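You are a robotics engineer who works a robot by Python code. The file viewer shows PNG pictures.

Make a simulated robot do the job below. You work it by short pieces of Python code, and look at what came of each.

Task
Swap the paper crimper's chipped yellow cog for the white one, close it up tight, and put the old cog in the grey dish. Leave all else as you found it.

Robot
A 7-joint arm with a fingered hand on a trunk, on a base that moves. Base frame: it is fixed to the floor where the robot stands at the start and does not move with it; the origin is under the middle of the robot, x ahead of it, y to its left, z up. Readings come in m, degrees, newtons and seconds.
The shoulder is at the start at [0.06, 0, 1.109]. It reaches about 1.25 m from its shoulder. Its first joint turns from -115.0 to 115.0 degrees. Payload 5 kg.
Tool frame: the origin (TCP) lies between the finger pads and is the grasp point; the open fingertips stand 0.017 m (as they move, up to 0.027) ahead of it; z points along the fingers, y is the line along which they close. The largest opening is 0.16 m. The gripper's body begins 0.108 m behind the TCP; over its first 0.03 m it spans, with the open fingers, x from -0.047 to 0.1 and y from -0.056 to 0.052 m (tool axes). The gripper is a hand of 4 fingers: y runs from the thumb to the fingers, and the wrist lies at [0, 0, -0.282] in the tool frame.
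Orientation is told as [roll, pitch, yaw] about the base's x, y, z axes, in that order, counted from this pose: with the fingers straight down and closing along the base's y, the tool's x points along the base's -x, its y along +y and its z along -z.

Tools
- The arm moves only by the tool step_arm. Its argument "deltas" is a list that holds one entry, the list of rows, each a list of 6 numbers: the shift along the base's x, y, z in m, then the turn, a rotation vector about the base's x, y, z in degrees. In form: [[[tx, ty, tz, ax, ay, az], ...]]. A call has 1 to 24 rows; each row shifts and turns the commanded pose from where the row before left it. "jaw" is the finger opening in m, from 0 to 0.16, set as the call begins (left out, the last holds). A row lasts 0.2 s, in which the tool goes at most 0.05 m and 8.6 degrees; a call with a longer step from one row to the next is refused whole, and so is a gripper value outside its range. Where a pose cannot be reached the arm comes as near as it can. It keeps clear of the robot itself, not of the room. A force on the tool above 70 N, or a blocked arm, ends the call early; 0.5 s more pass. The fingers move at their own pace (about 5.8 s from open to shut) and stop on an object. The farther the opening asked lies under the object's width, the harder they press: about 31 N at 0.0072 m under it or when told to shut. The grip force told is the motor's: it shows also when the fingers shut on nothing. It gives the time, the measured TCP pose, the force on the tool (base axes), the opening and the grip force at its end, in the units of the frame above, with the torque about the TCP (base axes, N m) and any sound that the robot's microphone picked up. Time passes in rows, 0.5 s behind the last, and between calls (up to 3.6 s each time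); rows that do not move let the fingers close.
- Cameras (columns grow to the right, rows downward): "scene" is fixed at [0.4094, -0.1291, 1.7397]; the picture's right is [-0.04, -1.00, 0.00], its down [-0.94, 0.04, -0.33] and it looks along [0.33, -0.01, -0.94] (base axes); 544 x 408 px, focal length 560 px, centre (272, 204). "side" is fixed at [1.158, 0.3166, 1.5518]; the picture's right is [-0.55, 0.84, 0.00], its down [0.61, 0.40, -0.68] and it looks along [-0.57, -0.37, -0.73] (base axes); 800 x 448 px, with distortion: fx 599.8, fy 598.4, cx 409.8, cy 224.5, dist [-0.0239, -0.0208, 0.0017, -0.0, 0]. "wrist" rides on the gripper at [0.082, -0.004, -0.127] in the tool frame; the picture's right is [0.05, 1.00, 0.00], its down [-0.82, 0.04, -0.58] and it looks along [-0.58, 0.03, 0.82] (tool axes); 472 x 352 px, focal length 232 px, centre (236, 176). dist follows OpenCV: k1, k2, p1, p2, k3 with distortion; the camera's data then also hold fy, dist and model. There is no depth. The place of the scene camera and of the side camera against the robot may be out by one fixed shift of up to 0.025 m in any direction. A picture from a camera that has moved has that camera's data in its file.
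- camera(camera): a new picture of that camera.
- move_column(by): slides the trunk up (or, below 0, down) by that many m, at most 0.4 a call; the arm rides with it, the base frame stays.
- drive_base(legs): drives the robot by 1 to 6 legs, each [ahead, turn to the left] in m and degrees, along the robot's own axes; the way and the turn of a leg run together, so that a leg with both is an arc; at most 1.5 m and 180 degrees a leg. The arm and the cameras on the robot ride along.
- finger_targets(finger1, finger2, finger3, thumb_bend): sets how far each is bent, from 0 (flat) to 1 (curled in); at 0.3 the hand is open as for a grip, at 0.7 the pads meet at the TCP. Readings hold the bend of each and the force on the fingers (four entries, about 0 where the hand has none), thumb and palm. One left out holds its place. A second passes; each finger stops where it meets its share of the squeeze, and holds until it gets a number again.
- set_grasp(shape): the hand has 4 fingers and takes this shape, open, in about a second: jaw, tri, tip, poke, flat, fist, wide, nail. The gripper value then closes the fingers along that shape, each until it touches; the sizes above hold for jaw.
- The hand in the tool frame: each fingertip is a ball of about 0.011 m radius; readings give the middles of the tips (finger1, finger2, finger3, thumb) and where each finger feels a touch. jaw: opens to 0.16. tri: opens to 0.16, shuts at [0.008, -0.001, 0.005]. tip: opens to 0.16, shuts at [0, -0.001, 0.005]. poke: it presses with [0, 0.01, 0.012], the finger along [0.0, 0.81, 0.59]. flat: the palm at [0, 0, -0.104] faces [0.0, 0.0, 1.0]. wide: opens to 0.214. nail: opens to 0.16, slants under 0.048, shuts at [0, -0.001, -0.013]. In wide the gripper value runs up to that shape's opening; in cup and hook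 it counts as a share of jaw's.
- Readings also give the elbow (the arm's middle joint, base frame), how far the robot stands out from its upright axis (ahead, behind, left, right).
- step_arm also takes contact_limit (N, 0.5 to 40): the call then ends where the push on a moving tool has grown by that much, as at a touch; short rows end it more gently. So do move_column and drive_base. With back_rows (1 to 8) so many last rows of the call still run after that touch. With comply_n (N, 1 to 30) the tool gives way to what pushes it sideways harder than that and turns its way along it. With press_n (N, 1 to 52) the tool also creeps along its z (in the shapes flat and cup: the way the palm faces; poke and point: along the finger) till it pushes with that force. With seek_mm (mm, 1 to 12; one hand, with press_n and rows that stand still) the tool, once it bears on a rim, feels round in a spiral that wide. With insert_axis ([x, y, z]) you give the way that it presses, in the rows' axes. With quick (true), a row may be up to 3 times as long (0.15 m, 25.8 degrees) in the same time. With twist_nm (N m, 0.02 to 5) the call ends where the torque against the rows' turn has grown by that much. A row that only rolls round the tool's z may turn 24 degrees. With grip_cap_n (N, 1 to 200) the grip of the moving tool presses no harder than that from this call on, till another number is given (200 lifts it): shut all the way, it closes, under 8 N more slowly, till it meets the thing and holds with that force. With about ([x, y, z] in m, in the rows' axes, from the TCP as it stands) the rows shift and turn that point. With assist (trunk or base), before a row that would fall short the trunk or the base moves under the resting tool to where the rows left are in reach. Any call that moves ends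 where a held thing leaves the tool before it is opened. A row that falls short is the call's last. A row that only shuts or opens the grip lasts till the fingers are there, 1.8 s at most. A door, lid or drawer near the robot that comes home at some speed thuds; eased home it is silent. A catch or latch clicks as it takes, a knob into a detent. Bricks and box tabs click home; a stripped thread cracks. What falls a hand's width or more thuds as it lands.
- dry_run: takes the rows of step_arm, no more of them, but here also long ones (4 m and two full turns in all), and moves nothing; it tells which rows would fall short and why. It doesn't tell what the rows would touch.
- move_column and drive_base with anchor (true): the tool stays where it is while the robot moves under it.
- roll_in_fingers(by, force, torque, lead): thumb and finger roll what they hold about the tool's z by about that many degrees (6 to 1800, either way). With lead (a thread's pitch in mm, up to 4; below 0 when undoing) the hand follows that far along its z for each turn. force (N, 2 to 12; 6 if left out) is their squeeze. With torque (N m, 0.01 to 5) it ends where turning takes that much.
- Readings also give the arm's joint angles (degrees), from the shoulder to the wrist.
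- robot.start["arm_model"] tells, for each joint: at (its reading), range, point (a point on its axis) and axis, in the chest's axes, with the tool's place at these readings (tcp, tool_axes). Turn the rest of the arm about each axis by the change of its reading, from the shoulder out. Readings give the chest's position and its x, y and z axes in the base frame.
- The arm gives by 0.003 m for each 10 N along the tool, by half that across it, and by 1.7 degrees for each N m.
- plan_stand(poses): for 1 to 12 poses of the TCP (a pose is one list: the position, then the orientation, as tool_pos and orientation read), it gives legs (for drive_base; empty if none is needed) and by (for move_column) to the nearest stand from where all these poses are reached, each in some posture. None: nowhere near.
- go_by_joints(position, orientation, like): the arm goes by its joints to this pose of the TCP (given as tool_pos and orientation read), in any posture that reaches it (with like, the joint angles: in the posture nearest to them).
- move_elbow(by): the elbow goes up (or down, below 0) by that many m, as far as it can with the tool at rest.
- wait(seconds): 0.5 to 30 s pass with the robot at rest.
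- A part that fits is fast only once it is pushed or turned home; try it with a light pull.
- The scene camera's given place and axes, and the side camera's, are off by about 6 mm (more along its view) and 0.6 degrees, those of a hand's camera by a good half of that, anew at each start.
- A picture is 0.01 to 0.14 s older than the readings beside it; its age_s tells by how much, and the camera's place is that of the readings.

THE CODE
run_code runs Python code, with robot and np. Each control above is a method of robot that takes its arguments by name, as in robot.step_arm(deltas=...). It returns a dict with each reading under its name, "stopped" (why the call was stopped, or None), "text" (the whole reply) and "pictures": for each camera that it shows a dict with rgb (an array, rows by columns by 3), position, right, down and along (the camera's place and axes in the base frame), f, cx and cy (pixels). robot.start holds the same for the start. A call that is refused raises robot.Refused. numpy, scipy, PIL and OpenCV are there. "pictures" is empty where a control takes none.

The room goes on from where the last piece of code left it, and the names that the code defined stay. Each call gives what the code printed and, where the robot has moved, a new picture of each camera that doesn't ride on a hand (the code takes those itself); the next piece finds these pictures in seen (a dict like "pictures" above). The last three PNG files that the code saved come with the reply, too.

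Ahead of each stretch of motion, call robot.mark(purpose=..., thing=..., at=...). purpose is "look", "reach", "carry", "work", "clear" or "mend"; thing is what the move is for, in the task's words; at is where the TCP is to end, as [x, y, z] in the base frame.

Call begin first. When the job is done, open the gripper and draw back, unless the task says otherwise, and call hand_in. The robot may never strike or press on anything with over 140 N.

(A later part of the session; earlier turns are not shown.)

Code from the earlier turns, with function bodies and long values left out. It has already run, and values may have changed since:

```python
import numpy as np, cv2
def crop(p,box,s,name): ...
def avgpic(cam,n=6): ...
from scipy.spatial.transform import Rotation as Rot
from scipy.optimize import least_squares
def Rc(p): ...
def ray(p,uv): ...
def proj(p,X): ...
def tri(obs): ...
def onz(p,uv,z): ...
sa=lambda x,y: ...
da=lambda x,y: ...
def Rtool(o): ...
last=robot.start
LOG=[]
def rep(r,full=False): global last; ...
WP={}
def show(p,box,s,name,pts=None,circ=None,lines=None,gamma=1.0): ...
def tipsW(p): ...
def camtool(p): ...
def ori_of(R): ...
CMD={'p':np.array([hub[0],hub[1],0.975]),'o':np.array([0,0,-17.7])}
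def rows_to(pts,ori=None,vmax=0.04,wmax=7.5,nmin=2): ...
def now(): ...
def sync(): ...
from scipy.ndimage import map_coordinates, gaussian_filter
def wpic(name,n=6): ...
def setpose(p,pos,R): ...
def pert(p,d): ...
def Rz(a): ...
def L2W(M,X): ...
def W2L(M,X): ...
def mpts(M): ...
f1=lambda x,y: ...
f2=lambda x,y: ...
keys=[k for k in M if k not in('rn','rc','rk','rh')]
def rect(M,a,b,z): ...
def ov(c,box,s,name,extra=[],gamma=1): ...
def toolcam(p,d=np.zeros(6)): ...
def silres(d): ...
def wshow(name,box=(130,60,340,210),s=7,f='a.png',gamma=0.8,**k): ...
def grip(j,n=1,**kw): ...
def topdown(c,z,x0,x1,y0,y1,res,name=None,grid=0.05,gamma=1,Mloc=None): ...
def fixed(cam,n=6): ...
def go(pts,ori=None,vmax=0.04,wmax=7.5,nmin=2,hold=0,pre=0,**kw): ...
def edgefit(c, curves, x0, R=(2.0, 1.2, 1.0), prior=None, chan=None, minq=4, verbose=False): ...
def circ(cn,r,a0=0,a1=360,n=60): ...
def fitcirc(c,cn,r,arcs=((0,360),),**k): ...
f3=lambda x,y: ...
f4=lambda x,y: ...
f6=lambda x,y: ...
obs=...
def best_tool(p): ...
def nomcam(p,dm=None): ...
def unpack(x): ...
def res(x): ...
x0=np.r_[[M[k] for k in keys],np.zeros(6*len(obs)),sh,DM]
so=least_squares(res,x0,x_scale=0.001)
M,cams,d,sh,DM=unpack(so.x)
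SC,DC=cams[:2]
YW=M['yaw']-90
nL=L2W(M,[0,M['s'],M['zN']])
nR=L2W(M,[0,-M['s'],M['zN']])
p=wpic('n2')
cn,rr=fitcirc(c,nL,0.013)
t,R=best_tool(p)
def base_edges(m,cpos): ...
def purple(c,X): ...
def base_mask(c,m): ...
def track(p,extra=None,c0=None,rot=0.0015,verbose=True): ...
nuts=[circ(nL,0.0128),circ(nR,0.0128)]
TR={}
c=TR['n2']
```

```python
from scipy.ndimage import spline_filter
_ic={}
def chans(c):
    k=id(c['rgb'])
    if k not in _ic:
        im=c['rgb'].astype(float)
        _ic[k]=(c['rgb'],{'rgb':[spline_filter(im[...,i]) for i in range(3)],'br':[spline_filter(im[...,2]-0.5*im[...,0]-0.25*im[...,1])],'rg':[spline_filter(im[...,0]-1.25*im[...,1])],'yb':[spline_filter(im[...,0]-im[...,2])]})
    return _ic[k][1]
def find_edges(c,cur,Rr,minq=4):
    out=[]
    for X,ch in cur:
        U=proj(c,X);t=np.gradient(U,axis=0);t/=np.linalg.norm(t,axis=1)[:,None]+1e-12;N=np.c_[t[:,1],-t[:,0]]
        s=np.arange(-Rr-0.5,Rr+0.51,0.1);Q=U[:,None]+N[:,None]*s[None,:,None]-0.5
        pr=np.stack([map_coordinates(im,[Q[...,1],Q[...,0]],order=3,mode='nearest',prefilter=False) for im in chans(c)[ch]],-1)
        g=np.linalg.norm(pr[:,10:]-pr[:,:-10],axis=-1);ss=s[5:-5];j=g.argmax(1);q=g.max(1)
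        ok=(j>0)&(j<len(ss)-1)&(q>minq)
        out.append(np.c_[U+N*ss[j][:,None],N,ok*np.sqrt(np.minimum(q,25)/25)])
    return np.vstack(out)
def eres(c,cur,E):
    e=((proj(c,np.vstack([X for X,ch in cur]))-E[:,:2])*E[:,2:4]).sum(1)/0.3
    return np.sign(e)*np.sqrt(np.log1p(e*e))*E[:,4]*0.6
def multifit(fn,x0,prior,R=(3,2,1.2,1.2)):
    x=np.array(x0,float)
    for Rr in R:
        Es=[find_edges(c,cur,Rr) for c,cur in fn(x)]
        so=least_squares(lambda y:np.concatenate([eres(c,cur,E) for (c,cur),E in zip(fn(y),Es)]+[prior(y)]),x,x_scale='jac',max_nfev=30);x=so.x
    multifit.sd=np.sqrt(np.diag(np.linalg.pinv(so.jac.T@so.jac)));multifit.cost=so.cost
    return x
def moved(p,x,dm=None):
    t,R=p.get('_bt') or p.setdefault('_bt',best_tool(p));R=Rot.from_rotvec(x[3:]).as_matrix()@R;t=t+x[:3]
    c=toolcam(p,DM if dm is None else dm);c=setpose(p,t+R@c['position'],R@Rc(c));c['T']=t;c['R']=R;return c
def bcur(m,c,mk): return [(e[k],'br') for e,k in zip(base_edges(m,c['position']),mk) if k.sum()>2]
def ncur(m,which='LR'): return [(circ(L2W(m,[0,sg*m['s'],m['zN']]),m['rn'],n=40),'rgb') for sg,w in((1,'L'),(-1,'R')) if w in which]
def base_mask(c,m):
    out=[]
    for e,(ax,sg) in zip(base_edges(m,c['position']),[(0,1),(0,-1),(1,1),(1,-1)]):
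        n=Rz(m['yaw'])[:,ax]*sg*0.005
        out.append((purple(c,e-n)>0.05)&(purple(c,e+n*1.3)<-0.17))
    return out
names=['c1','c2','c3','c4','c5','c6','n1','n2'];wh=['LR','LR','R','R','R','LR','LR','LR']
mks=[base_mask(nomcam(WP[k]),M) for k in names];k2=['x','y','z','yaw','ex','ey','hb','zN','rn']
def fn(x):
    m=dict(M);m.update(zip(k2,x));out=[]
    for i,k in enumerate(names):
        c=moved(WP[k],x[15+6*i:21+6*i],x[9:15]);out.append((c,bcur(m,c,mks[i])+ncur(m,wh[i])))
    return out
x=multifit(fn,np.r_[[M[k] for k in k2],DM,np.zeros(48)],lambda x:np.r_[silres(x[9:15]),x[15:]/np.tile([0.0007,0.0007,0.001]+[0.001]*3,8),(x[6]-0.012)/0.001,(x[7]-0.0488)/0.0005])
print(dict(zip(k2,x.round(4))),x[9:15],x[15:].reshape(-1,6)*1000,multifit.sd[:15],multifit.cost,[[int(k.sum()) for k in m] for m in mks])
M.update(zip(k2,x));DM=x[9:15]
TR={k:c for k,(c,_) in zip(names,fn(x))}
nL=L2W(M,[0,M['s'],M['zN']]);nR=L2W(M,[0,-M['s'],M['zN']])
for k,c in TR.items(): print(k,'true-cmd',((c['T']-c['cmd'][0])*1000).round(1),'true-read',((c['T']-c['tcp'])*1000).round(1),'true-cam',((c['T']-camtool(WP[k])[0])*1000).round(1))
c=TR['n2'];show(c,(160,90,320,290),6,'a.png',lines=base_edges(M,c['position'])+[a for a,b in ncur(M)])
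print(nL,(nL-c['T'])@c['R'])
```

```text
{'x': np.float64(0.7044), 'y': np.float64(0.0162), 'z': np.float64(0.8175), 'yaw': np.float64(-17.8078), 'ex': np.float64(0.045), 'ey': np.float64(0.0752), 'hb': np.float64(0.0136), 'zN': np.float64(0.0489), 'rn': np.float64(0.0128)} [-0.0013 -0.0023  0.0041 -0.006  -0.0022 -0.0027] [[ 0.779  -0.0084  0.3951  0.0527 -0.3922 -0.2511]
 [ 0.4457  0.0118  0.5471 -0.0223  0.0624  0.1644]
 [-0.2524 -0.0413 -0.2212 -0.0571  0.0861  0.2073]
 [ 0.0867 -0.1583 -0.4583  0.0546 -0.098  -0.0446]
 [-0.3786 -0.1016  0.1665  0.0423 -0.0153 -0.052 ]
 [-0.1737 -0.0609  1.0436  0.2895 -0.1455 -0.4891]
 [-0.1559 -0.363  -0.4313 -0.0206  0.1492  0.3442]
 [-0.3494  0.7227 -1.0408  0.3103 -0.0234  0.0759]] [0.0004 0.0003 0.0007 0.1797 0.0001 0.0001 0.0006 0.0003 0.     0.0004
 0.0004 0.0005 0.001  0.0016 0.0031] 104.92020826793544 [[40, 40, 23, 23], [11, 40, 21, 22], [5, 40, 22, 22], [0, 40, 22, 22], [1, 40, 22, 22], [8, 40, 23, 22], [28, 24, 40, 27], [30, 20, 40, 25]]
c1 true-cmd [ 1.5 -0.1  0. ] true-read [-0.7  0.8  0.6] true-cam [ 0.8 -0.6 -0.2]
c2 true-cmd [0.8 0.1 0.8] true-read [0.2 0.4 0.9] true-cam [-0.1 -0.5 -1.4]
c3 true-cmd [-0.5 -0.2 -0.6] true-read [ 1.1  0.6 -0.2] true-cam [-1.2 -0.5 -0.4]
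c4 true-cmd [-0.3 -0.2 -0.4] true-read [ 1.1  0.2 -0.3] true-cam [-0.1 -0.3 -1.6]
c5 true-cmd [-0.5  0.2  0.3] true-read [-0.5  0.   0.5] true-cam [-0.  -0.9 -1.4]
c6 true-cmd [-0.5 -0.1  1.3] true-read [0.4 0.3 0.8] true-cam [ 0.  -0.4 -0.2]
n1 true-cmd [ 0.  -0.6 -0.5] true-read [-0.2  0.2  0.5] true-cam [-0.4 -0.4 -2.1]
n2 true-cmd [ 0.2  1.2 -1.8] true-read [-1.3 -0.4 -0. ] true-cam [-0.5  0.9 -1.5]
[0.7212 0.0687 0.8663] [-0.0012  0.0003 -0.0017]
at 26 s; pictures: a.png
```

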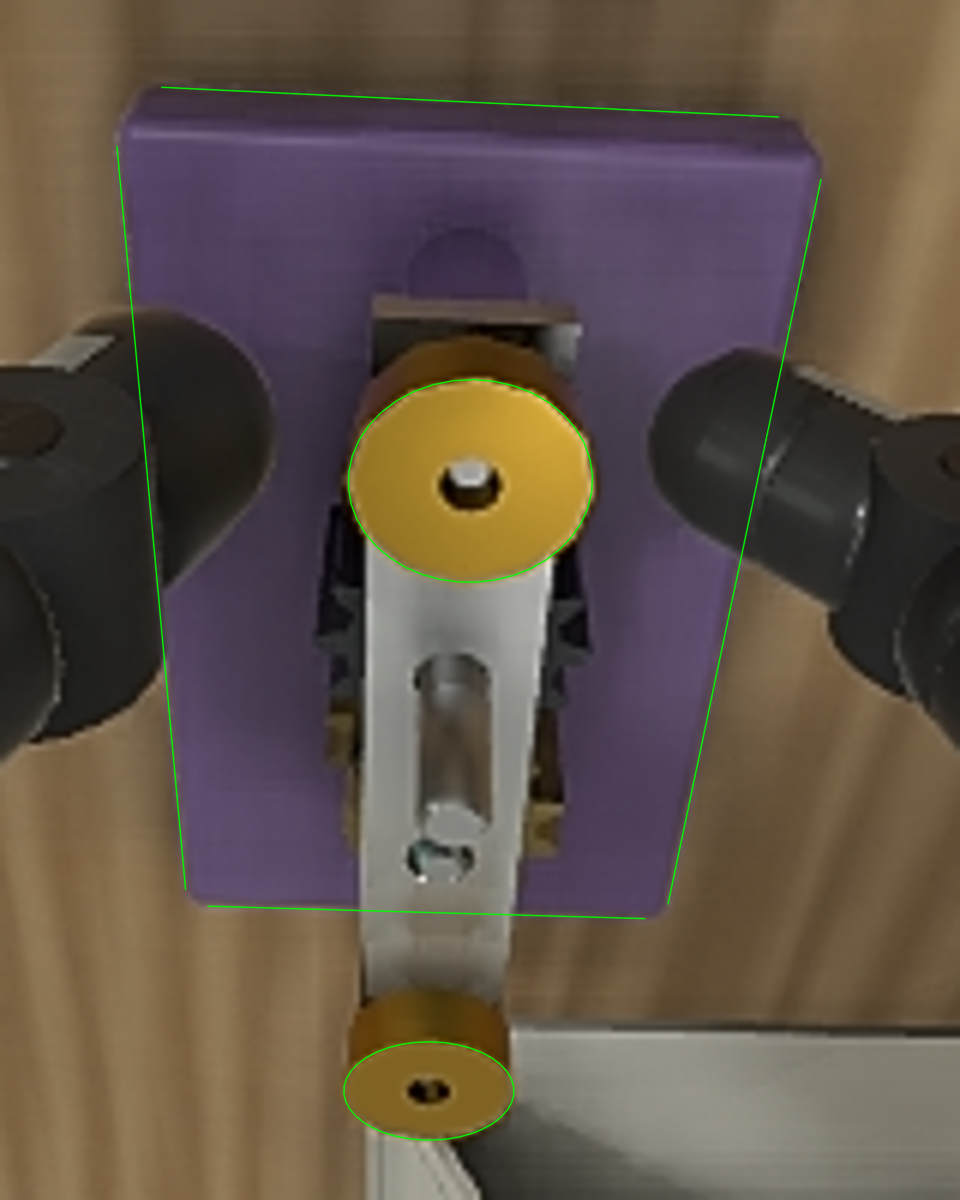

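```python
def track(p,extra=None,verbose=True,mk=None):
    mk=mk or base_mask(nomcam(p),M)
    def fn(x):
        c=moved(p,x);return [(c,bcur(M,c,mk)+(extra or []))]
    x=multifit(fn,np.zeros(6),lambda x:x/np.r_[[0.0015]*3,[0.001]*3]);c=moved(p,x)
    if verbose: print([int(k.sum()) for k in mk],'tool',c['T'],ori_of(c['R']).round(2),'true-cmd',((c['T']-p['cmd'][0])*1000).round(1),'true-read',((c['T']-p['tcp'])*1000).round(1),'sd',(multifit.sd[:3]*1000).round(2),'cost',round(multifit.cost,1))
    return c
def roll(**kw):
    r=rep(robot.roll_in_fingers(**kw));t,o=now();print('cam',t,o)
    CMD['p'][2]=(t[2]-0.0012+r['tool_pos'][2])/2;return r
go(CMD['p']+[-0.0001,-0.001,0.0015],jaw=0.030)
robot.mark(purpose='work',thing='left thumb nut',at=list(nL+[0,0,0.01]))
r=roll(by=-360,force=10,lead=-1.25)
p=wpic('n3');c=track(p,ncur(M,'R'))
show(c,(160,90,320,290),6,'a.png',lines=base_edges(M,c['position'])+[a for a,b in ncur(M)])
```

```text
time_s: 27.7 | tool_pos: [0.7212, 0.068, 0.8667] | orientation: [0.1, 0.1, -108.0] | contact_force: [-0.8, -1.3, -0.2] | ft_torque: [0.01, -0.02, 0.0] | gripper_width: 0.0304 | grip_force: 0.1 | finger forces: [0.0, 0.0, 0.1, 0.1, 0.0, 0.0] | fingertips: [[0.03, 0.1185, -0.0088], [0.0006, 0.0258, 0.0059], [-0.0302, 0.124, -0.0149], [-0.0005, -0.0279, 0.0042]] | joints allow a turn about the tool's z of: [200.0, -240.0]
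  cmd [0.721  0.0677 0.868 ] [   0.        0.     -107.7666] cam [0.7219 0.0688 0.8684] [   0.11    0.02 -107.94]
time_s: 52.8 | tool_pos: [0.7176, 0.0688, 0.873] | orientation: [-0.9, 0.5, -58.1] | contact_force: [0.9, -1.2, 0.2] | mean force: [-0.07, -0.03, 0.18] | ft_torque: [0.0, 0.03, -0.03] | gripper_width: 0.0003 | grip_force: 10.3 | finger forces: [0.1, 0.0, 0.0, 0.0, 0.1, 0.1] | fingertips: [[0.0297, 0.0948, 0.0042], [-0.0004, 0.0076, 0.0066], [-0.0302, 0.0953, 0.0036], [0.0001, -0.0095, 0.0043]] | fingers rolled: -164.0 | strokes: 3 | stopped: the grip shut on nothing
cam [0.717  0.0698 0.8728] [ -0.8115   0.5304 -58.1479]
[0, 0, 20, 0] tool [0.7175 0.0691 0.8709] [ -0.85   0.52 -58.13] true-cmd [-3.5  1.3 -1.4] true-read [-0.1  0.3 -2.1] sd [0.23 0.51 0.49] cost 3.6
at 53 s; pictures: scene, side, a.png
```

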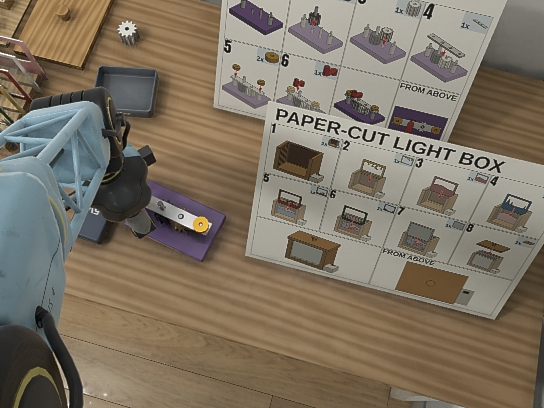

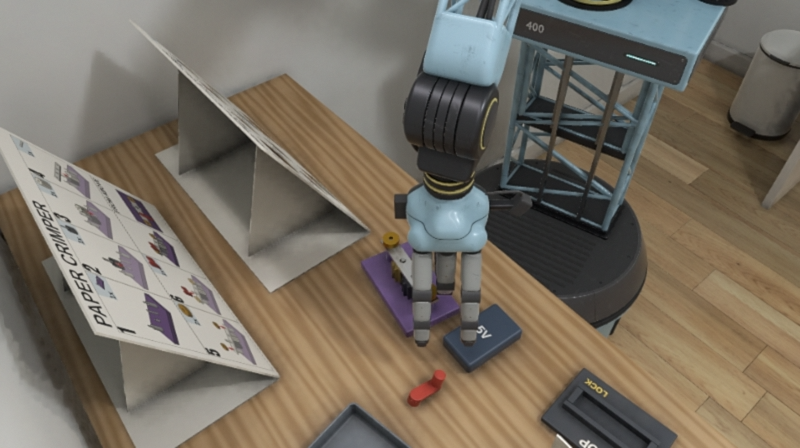

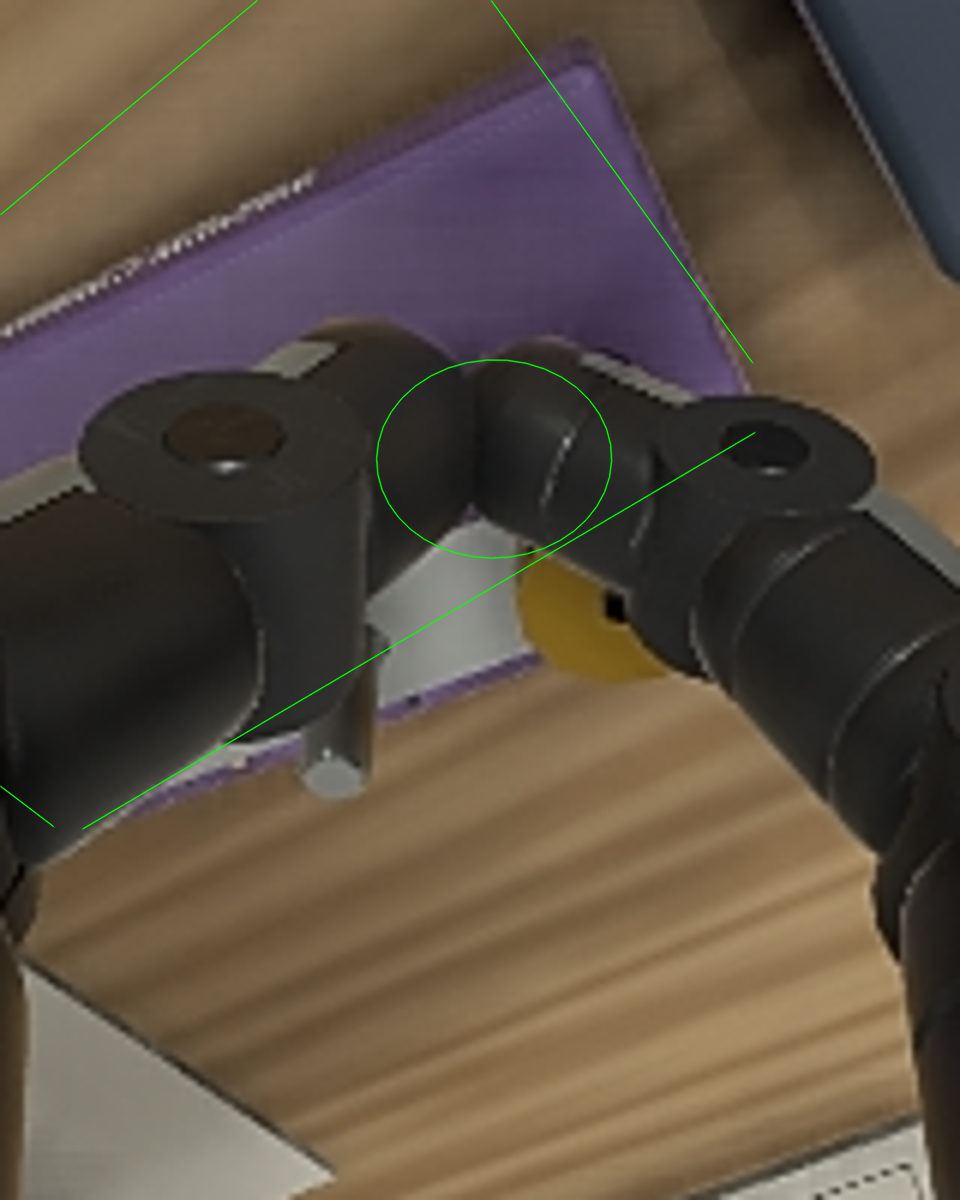

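```python
print(LOG[-1]['text'])
M0=dict(M)
# calibrate the fixed cameras on the first pictures with the final model
def fitfixed(c0,m):
    mk=base_mask(c0,m)
    x=multifit(lambda x:[(pert(c0,x),bcur(m,c0,mk)+ncur(m))],np.zeros(6),lambda x:x/np.r_[[0.003]*3,[0.002]*3],R=(1.5,1.2));print(x,[int(k.sum()) for k in mk]);return pert(c0,x)
SC=fitfixed(SC,M0);DC=fitfixed(DC,M0)
s=fixed('scene');dd=fixed('side')
def relocate(cs,guess=None,which=None,R=(3,2,1.2,1.2)):
    m=dict(M)
    if guess is not None: m.update(zip(('x','y','yaw'),guess))
    for it in range(2):
        mks=[base_mask(c,m) for c in cs]
        def fn(x):
            mm=dict(m);mm.update(zip(('x','y','yaw'),x));return [(c,bcur(mm,c,k)+(ncur(mm,which) if which else [])) for c,k in zip(cs,mks) if sum(a.sum()>2 for a in k)]
        x=multifit(fn,[m['x'],m['y'],m['yaw']],lambda x:np.zeros(1),R=R);m.update(zip(('x','y','yaw'),x))
    print('crimper',x,'sd',multifit.sd,[[int(a.sum()) for a in k] for k in mks]);return m
a=onz(s,(201,224.5),0.8664);b=onz(nomcam(WP['n3']),(160+630/6,90+605/6),0.8664);print(a,b,np.linalg.norm(a-b))
m=relocate([s,dd],[*(a+b)[:2]/2,np.degrees(np.arctan2(b[1]-a[1],b[0]-a[0]))-90],'R')
show(s,(110,170,240,280),8,'a.png',lines=base_edges(m,s['position'])+[a for a,b in ncur(m)])
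show(dd,(350,210,490,350),7,'b.png',lines=base_edges(m,dd['position'])+[a for a,b in ncur(m)])
```

```text
time_s: 52.8
tool_pos: [0.7176, 0.0688, 0.873]
orientation: [-0.9, 0.5, -58.1]
contact_force: [0.9, -1.2, 0.2]
mean force: [-0.07, -0.03, 0.18]
ft_torque: [0.0, 0.03, -0.03]
gripper_width: 0.0003
grip_force: 10.3
shape: tip
bend: [0.26, 0.71, 0.25, 0.7]
finger forces: [0.1, 0.0, 0.0, 0.0, 0.1, 0.1]
fingertips: [[0.0297, 0.0948, 0.0042], [-0.0004, 0.0076, 0.0066], [-0.0302, 0.0953, 0.0036], [0.0001, -0.0095, 0.0043]]
joint angles: [-1.3, 37.4, 6.0, 102.9, -5.4, 41.1, -21.6]
elbow: [0.3969, 0.0156, 1.4799]
trunk travel left (down, up): [-0.464, 0.526]
robot x, y, heading: [0.0038, -0.0005, -0.1]
stands out: [0.831, 0.31, 0.35, 0.35]
chest position: [-0.0007, -0.0003, 1.1089]
chest axes: [[1.0, 0.0, -0.0001], [0.0, 1.0, -0.0001], [0.0001, 0.0001, 1.0]]
fingers rolled: -164.0
strokes: 3
stopped: the grip shut on nothing
[-0.0006  0.0001  0.0003 -0.0001 -0.0012 -0.0006] [40, 36, 25, 33]
[-0.0006 -0.0004  0.0012  0.0006 -0.0008  0.0004] [40, 32, 40, 30]
[ 0.693  -0.038   0.8664] [0.7481 0.0607 0.8664] 0.11303774852428394
crimper [  0.7191   0.0114 -27.7816] sd [0.0002 0.0002 0.1812] [[40, 30, 1, 39], [40, 5, 23, 30]]
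at 53 s; pictures: a.png, b.png
```

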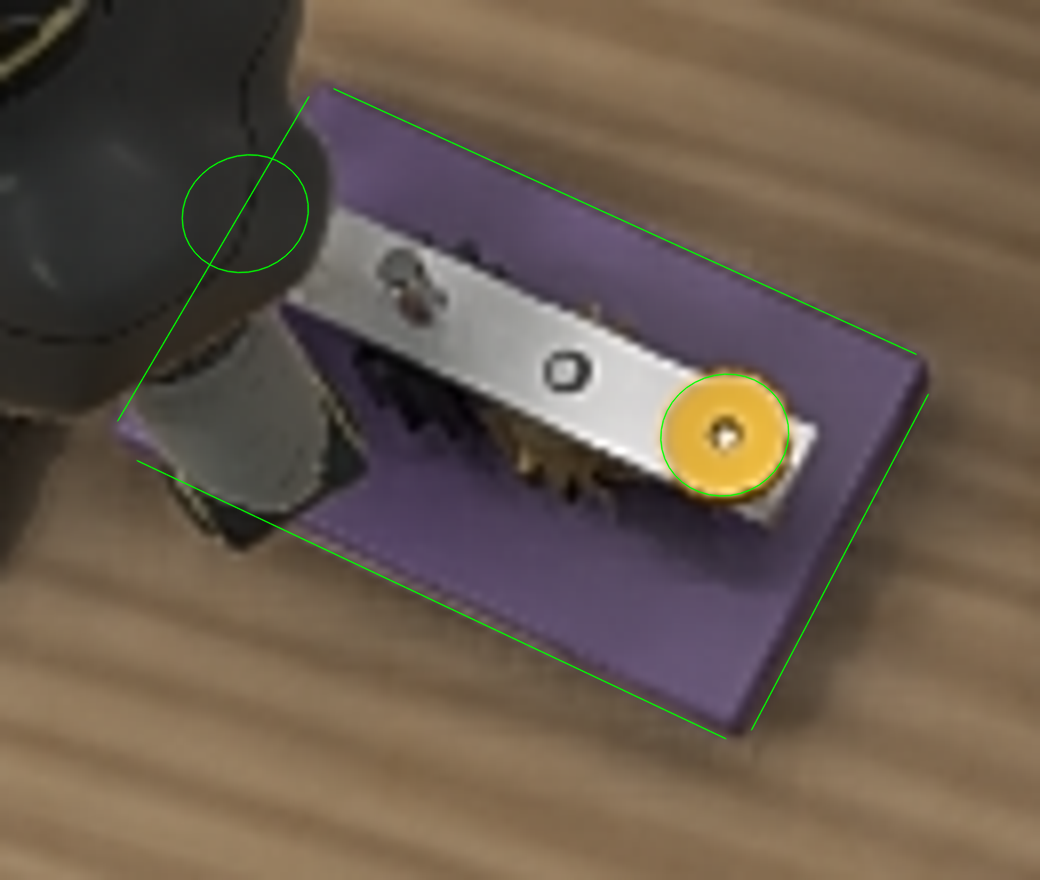

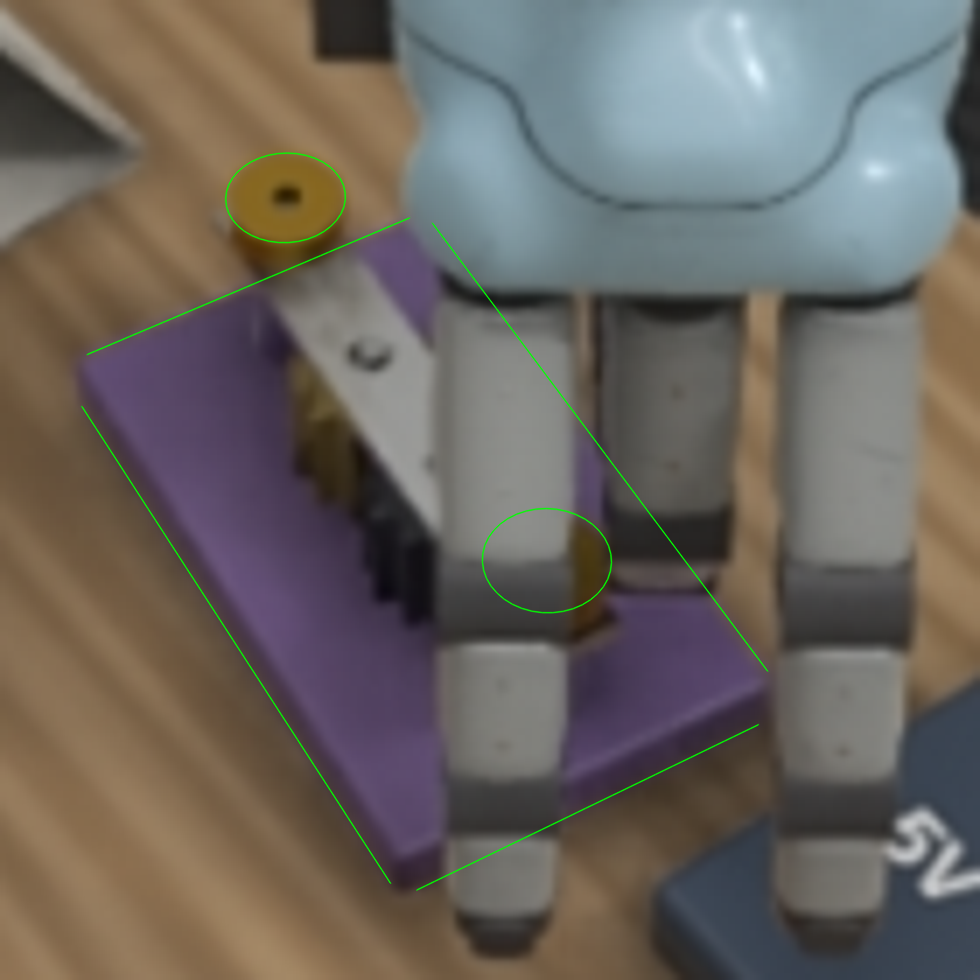

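```python
M.update(m)
def upd():
    global nL,nR,YW
    nL=L2W(M,[0,M['s'],M['zN']]);nR=L2W(M,[0,-M['s'],M['zN']]);YW=M['yaw']-90
upd()
CMD['p']=np.array([0.7173,0.0692,0.8723]);CMD['o']=np.array([-0.85,0.5,-58.1]);WP['n3']['cmd']=(CMD['p'].copy(),CMD['o'].copy());WP['n3'].pop('_bt',None)
c=track(WP['n3'])
print(robot.dry_run(deltas=[[[0]*6]])['text'], c['T']+np.array(last['fingertips'])@c['R'].T)
robot.mark(purpose='mend',thing='left thumb nut',at=list(nL))
go(CMD['p']+[-0.002,0,0.028],vmax=0.02)
go([nL[0],nL[1],0.895],[0,0,YW-20],jaw=0.038,hold=2)
p=wpic('n4');s=fixed('scene');dd=fixed('side');M.update(relocate([s,dd]));upd()
c=track(p,ncur(M,'R'))
show(c,(150,70,340,270),6,'a.png',lines=base_edges(M,c['position'])+[a for a,b in ncur(M)])
```

```text
[3, 40, 28, 4] tool [0.7164 0.0681 0.8732] [ -0.86   0.51 -58.12] true-cmd [-0.9 -1.1  0.9] true-read [-1.2 -0.7  0.2] sd [0.17 0.16 0.45] cost 4.8
every row is in reach
fingertips at the last pose, as now bent (base frame): [[0.781, 0.143, 0.867], [0.723, 0.072, 0.867], [0.814, 0.093, 0.867], [0.708, 0.062, 0.869]] [[0.7811 0.1434 0.8679]
 [0.7229 0.0718 0.8665]
 [0.8132 0.0928 0.868 ]
 [0.7082 0.0632 0.8691]]
time_s: 53.9 | tool_pos: [0.7145, 0.0676, 0.9017] | orientation: [-0.9, 0.6, -58.1] | contact_force: [0.4, 0.1, 0.8] | ft_torque: [-0.01, -0.03, 0.03] | gripper_width: 0.0003 | grip_force: 3.5 | finger forces: [0.0, 0.0, 0.1, 0.0, 0.0, 0.1] | fingertips: [[0.0288, 0.0886, 0.0071], [-0.0004, 0.0076, 0.0066], [-0.0297, 0.0884, 0.0067], [0.0002, -0.0113, 0.0041]] | joints allow a turn about the tool's z of: [250.0, -190.0]
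  cmd [0.7153 0.0692 0.9003] [ -0.85   0.5  -58.1 ] cam [0.7138 0.0697 0.9028] [ -0.82   0.49 -58.19]
time_s: 57.1 | tool_pos: [0.7452, 0.06, 0.8947] | orientation: [-0.2, 0.0, -138.0] | contact_force: [-0.7, 0.5, -0.3] | mean force: [-0.29, 0.14, 0.21] | ft_torque: [0.01, -0.01, 0.01] | gripper_width: 0.0379 | grip_force: 0.0 | finger forces: [0.0, 0.0, 0.0, 0.0, 0.1, 0.1] | fingertips: [[0.0305, 0.1244, -0.014], [-0.0002, 0.0304, 0.0065], [-0.0303, 0.1234, -0.0127], [-0.0004, -0.0322, 0.0037]] | joints allow a turn about the tool's z of: [160.0, -270.0]
  cmd [0.7448 0.0603 0.895 ] [   0.        0.     -137.7816] cam [0.7441 0.0614 0.8967] [  -0.23   -0.1  -137.96]
crimper [  0.719    0.0115 -28.0602] sd [0.0002 0.0002 0.1942] [[36, 40, 12, 40], [30, 34, 40, 0]]
[18, 31, 40, 27] tool [0.7447 0.0595 0.8953] [  -0.21   -0.04 -137.96] true-cmd [-0.1 -0.7  0.3] true-read [-0.5 -0.5  0.6] sd [0.16 0.19 0.23] cost 11.1
at 57 s; pictures: scene, side, a.png
```

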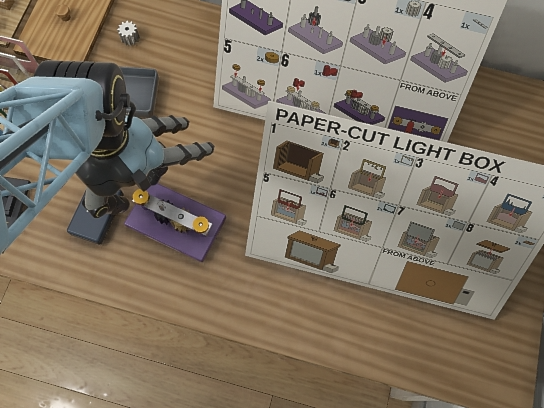

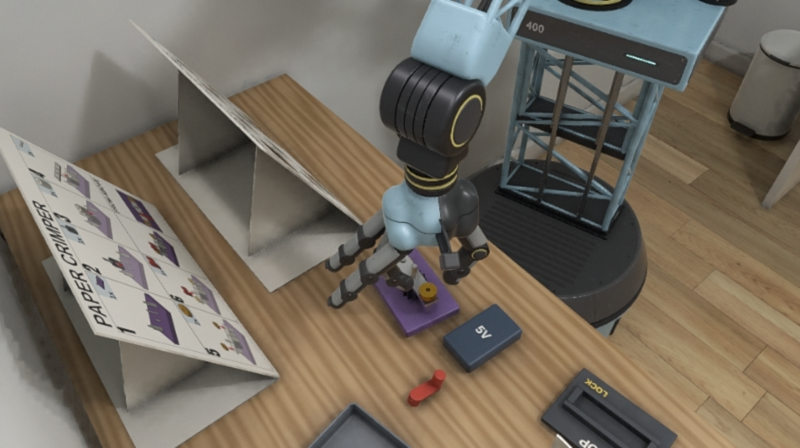

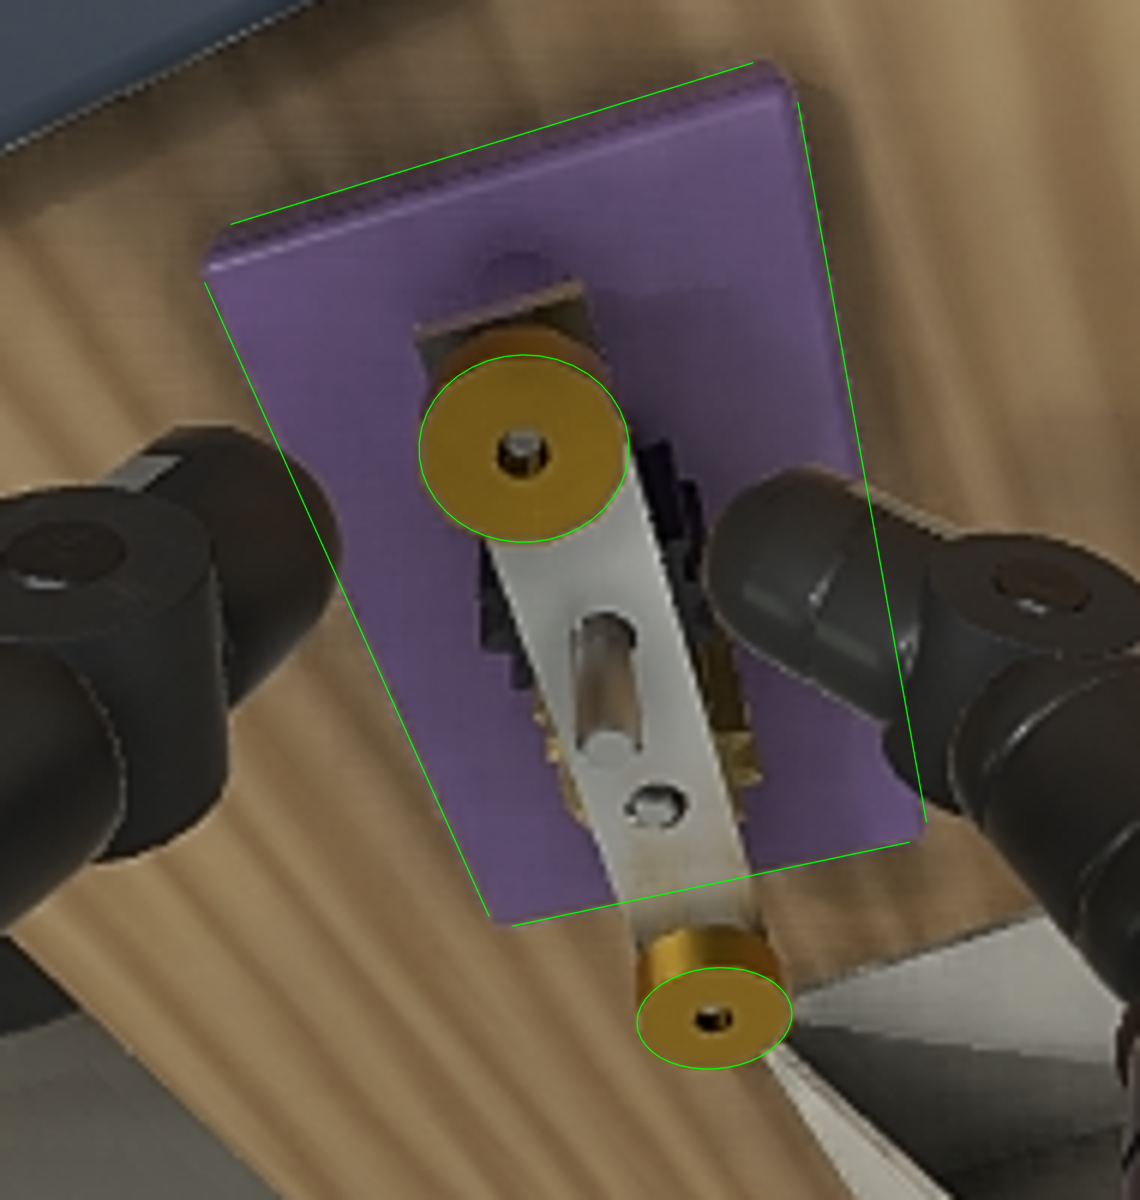

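```python
def nutz(c,sg,z0=0,arcs=((0,360),),R=(3,2,1.2)):
    # height of a nut over its tight place, and its side shift
    def fn(x): return [(c,[(circ(L2W(M,[x[1],sg*M['s'],M['zN']+x[0]]),M['rn'],*a,n=40),'rgb') for a in arcs]+[(circ(L2W(M,[x[1],sg*M['s'],M['zN']+x[0]]),0.0032,n=20),'yb')])]
    return multifit(fn,[z0,0],lambda x:x[1:]/0.001,R=R)
print(nutz(c,1)*1000)
Mn=dict(M);M.update(M0);print(nutz(TR['n1'],1)*1000,nutz(TR['n2'],1)*1000);M.update(Mn)
go([nL[0],nL[1]+0.0003,0.8685],vmax=0.01,jaw=0.033,hold=1)
p=wpic('n5');c=track(p,ncur(M,'R'));print((nL-c['T'])@c['R'],nutz(c,1)*1000)
show(c,(150,90,340,290),6,'a.png',lines=base_edges(M,c['position'])+[a for a,b in ncur(M)])
```

```text
[ 0.4448 -0.1632]
[-0.1199  0.0136] [0.0015 0.0451]
time_s: 58.5 | tool_pos: [0.7444, 0.0587, 0.8687] | orientation: [-0.2, 0.0, -137.9] | contact_force: [-0.6, 0.8, -0.2] | ft_torque: [0.03, 0.0, 0.01] | gripper_width: 0.0346 | grip_force: 0.1 | finger forces: [0.0, 0.1, 0.0, 0.0, 0.1, 0.0] | fingertips: [[0.0305, 0.1244, -0.014], [-0.0003, 0.0272, 0.0061], [-0.03, 0.1226, -0.0144], [0.0004, -0.0293, 0.0036]] | joints allow a turn about the tool's z of: [160.0, -270.0]
  cmd [0.745  0.0605 0.8685] [   0.        0.     -137.7816] cam [0.745  0.0599 0.8699] [  -0.16   -0.15 -137.83]
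[17, 28, 40, 26] tool [0.744  0.0589 0.868 ] [  -0.18   -0.06 -137.86] true-cmd [-1.  -1.6 -0.5] true-read [-0.4  0.2 -0.7] sd [0.15 0.18 0.2 ] cost 10.6
[ 0.0016 -0.0002  0.0017] [ 0.4091 -0.0715]
at 59 s; pictures: scene, side, a.png
```

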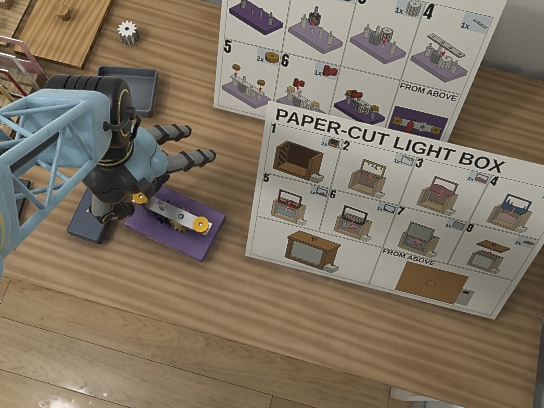

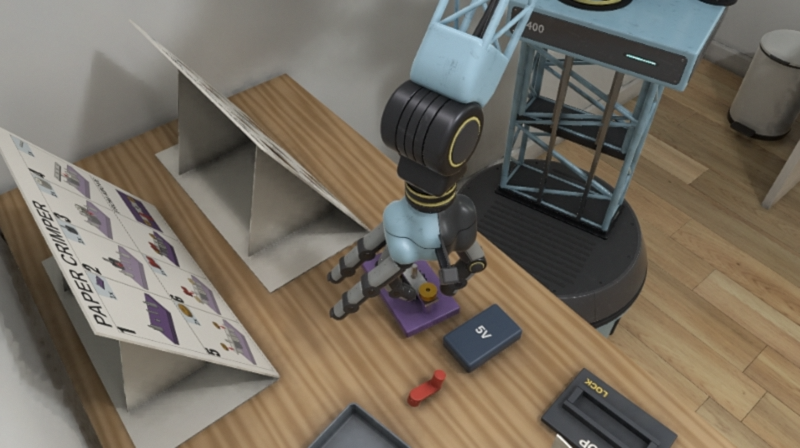

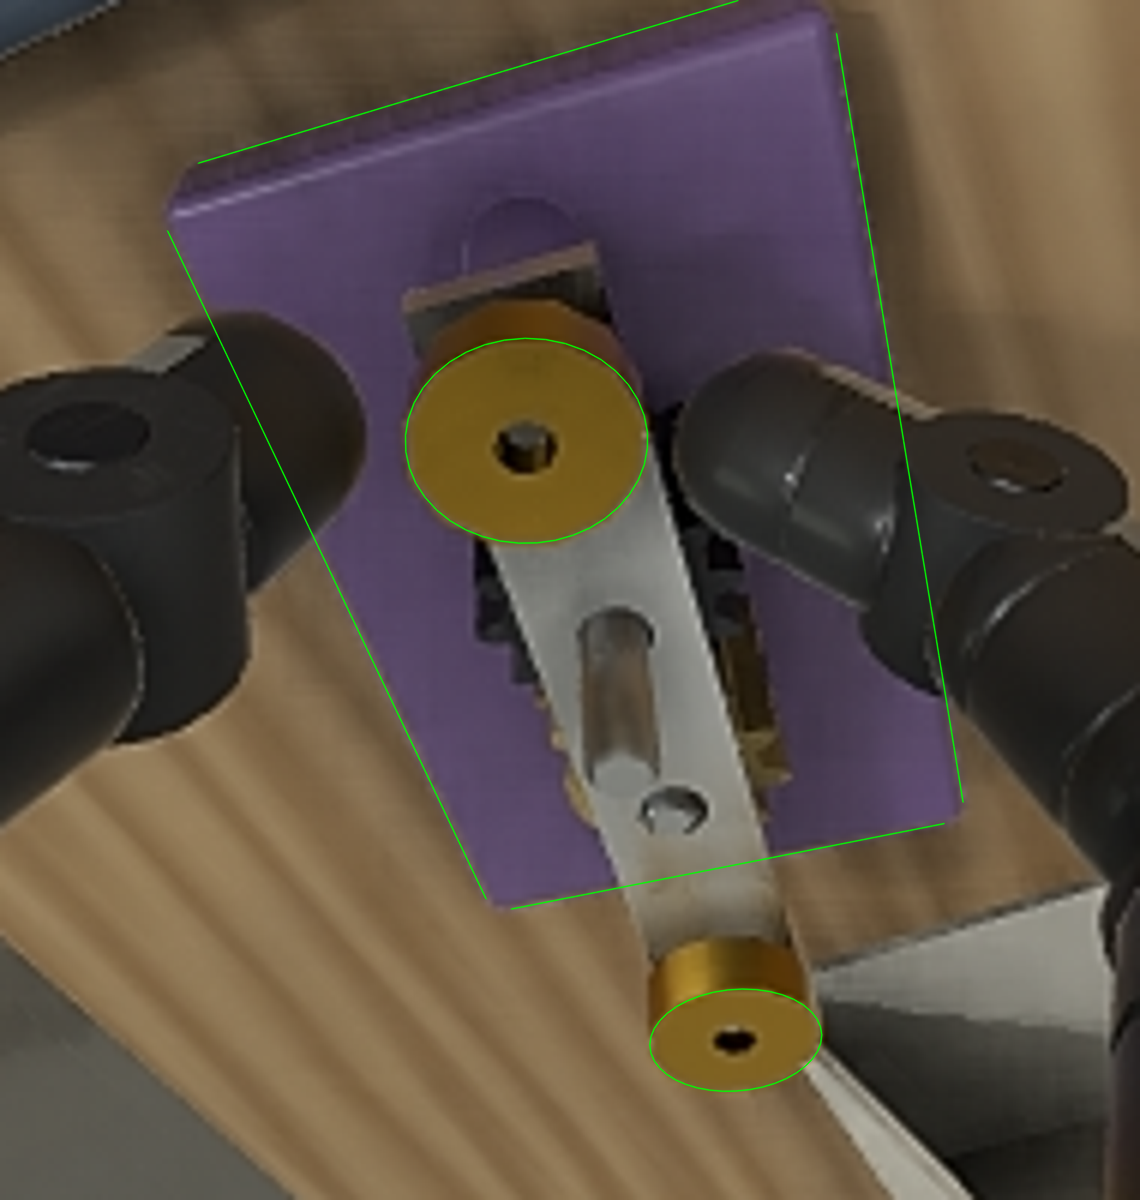

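```python
def turn(a,jaw=None,pre=0,post=0,step=18,**kw):
    n=int(np.ceil(abs(a)/step+1));w=np.ones(n);w[0]=w[-1]=0.5;w/=w.sum()
    rows=[[0]*6]*pre+[[0,0,0,0,0,float(a*k)] for k in w]+[[0]*6]*post
    if jaw is not None: kw['jaw']=jaw
    r=rep(robot.step_arm(deltas=[rows],**kw))
    CMD['o'][2]=CMD['o'][2]+a if not r['stopped'] else r['orientation'][2]
    return r
robot.mark(purpose='work',thing='left thumb nut',at=list(nL+[0,0,0.014]))
go(CMD['p']+(np.r_[nL[:2],0.8718]-c['T']),jaw=0.030)
p=wpic('n6',3);c=track(p,ncur(M,'R'));print((nL-c['T'])@c['R'])
grip(0.0,grip_cap_n=8)
p=wpic('n7',3);c=track(p,ncur(M,'R'));print((nL-c['T'])@c['R'],nutz(c,1)*1000)
show(c,(150,90,340,290),6,'a.png',lines=base_edges(M,c['position'])+[a for a,b in ncur(M)])
if np.linalg.norm((nL-c['T'])[:2])<0.0015:
    turn(YW+48-CMD['o'][2],twist_nm=0.25,step=12)
    M.update(relocate([fixed('scene',3),fixed('side',3)]));upd()
    p=wpic('n8',3);c=track(p);print((nL-c['T'])@c['R'],nutz(c,1)*1000)
    show(c,(150,90,340,290),6,'b.png',lines=base_edges(M,c['position'])+[a for a,b in ncur(M)])
```

```text
time_s: 59.4 | tool_pos: [0.7444, 0.0597, 0.8712] | orientation: [-0.2, 0.0, -137.9] | contact_force: [-0.3, 1.0, -1.0] | ft_torque: [0.0, -0.01, 0.02] | gripper_width: 0.0288 | grip_force: 0.2 | finger forces: [0.1, 0.1, 0.0, 0.0, 0.0, 0.1] | fingertips: [[0.0302, 0.1249, -0.015], [0.0008, 0.0253, 0.0074], [-0.0293, 0.1218, -0.0129], [0.0001, -0.0284, 0.0032]] | joints allow a turn about the tool's z of: [160.0, -270.0]
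  cmd [0.746  0.0617 0.8723] [   0.        0.     -137.7816] cam [0.7438 0.0621 0.8739] [  -0.18    0.05 -137.87]
[16, 27, 40, 26] tool [0.7443 0.0603 0.8719] [  -0.19    0.03 -137.88] true-cmd [-1.7 -1.4 -0.4] true-read [-0.1  0.6  0.7] sd [0.16 0.2  0.22] cost 11.6
[0.0004 0.0006 0.0056]
time_s: 60.8 | tool_pos: [0.7445, 0.0595, 0.8708] | orientation: [-0.2, 0.0, -137.9] | contact_force: [0.2, 0.4, 0.7] | mean force: [0.07, -0.16, 0.18] | ft_torque: [-0.01, -0.03, 0.02] | gripper_width: 0.0215 | grip_force: 7.4 | finger forces: [0.0, 7.1, 0.0, 0.1, 6.3, 0.1] | fingertips: [[0.0297, 0.1114, -0.0043], [0.0004, 0.0209, 0.0062], [-0.0315, 0.1113, -0.0047], [-0.0005, -0.0218, 0.0037]] | touch: [-, [-0.0008, 0.0127, 0.0055], -, [0.0012, -0.0116, 0.0046]] | joints allow a turn about the tool's z of: [160.0, -270.0]
[14, 26, 40, 26] tool [0.7444 0.0601 0.8715] [  -0.2     0.03 -137.85] true-cmd [-1.6 -1.6 -0.7] true-read [-0.1  0.6  0.7] sd [0.17 0.21 0.23] cost 10.9
[0.0005 0.0003 0.0052] [ 0.3305 -0.141 ]
time_s: 62.9 | tool_pos: [0.7457, 0.0588, 0.8716] | orientation: [-0.3, -0.1, -70.1] | contact_force: [0.0, -0.6, -0.1] | ft_torque: [-0.04, 0.03, 0.0] | gripper_width: 0.021 | grip_force: 8.3 | finger forces: [0.0, 6.4, 0.0, 0.1, 7.0, 0.0] | fingertips: [[0.0301, 0.0947, 0.0038], [0.0004, 0.0209, 0.0062], [-0.0302, 0.0942, 0.0055], [0.0005, -0.0226, 0.0035]] | touch: [-, [0.0003, 0.0124, 0.0062], -, [0.0, -0.0118, 0.0057]] | joints allow a turn about the tool's z of: [230.0, -200.0]
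crimper [  0.719    0.0116 -28.6174] sd [0.0002 0.0002 0.264 ] [[38, 40, 8, 40], [20, 4, 20, 20]]
[26, 40, 40, 4] tool [0.7456 0.0596 0.8707] [ -0.26  -0.06 -70.08] true-cmd [-0.4 -2.2 -1.6] true-read [-0.1  0.8 -0.9] sd [0.12 0.15 0.38] cost 9.0
[0.0005 0.     0.0044] [-0.3985 -0.2677]
at 63 s; pictures: scene, side, a.png, b.png
```

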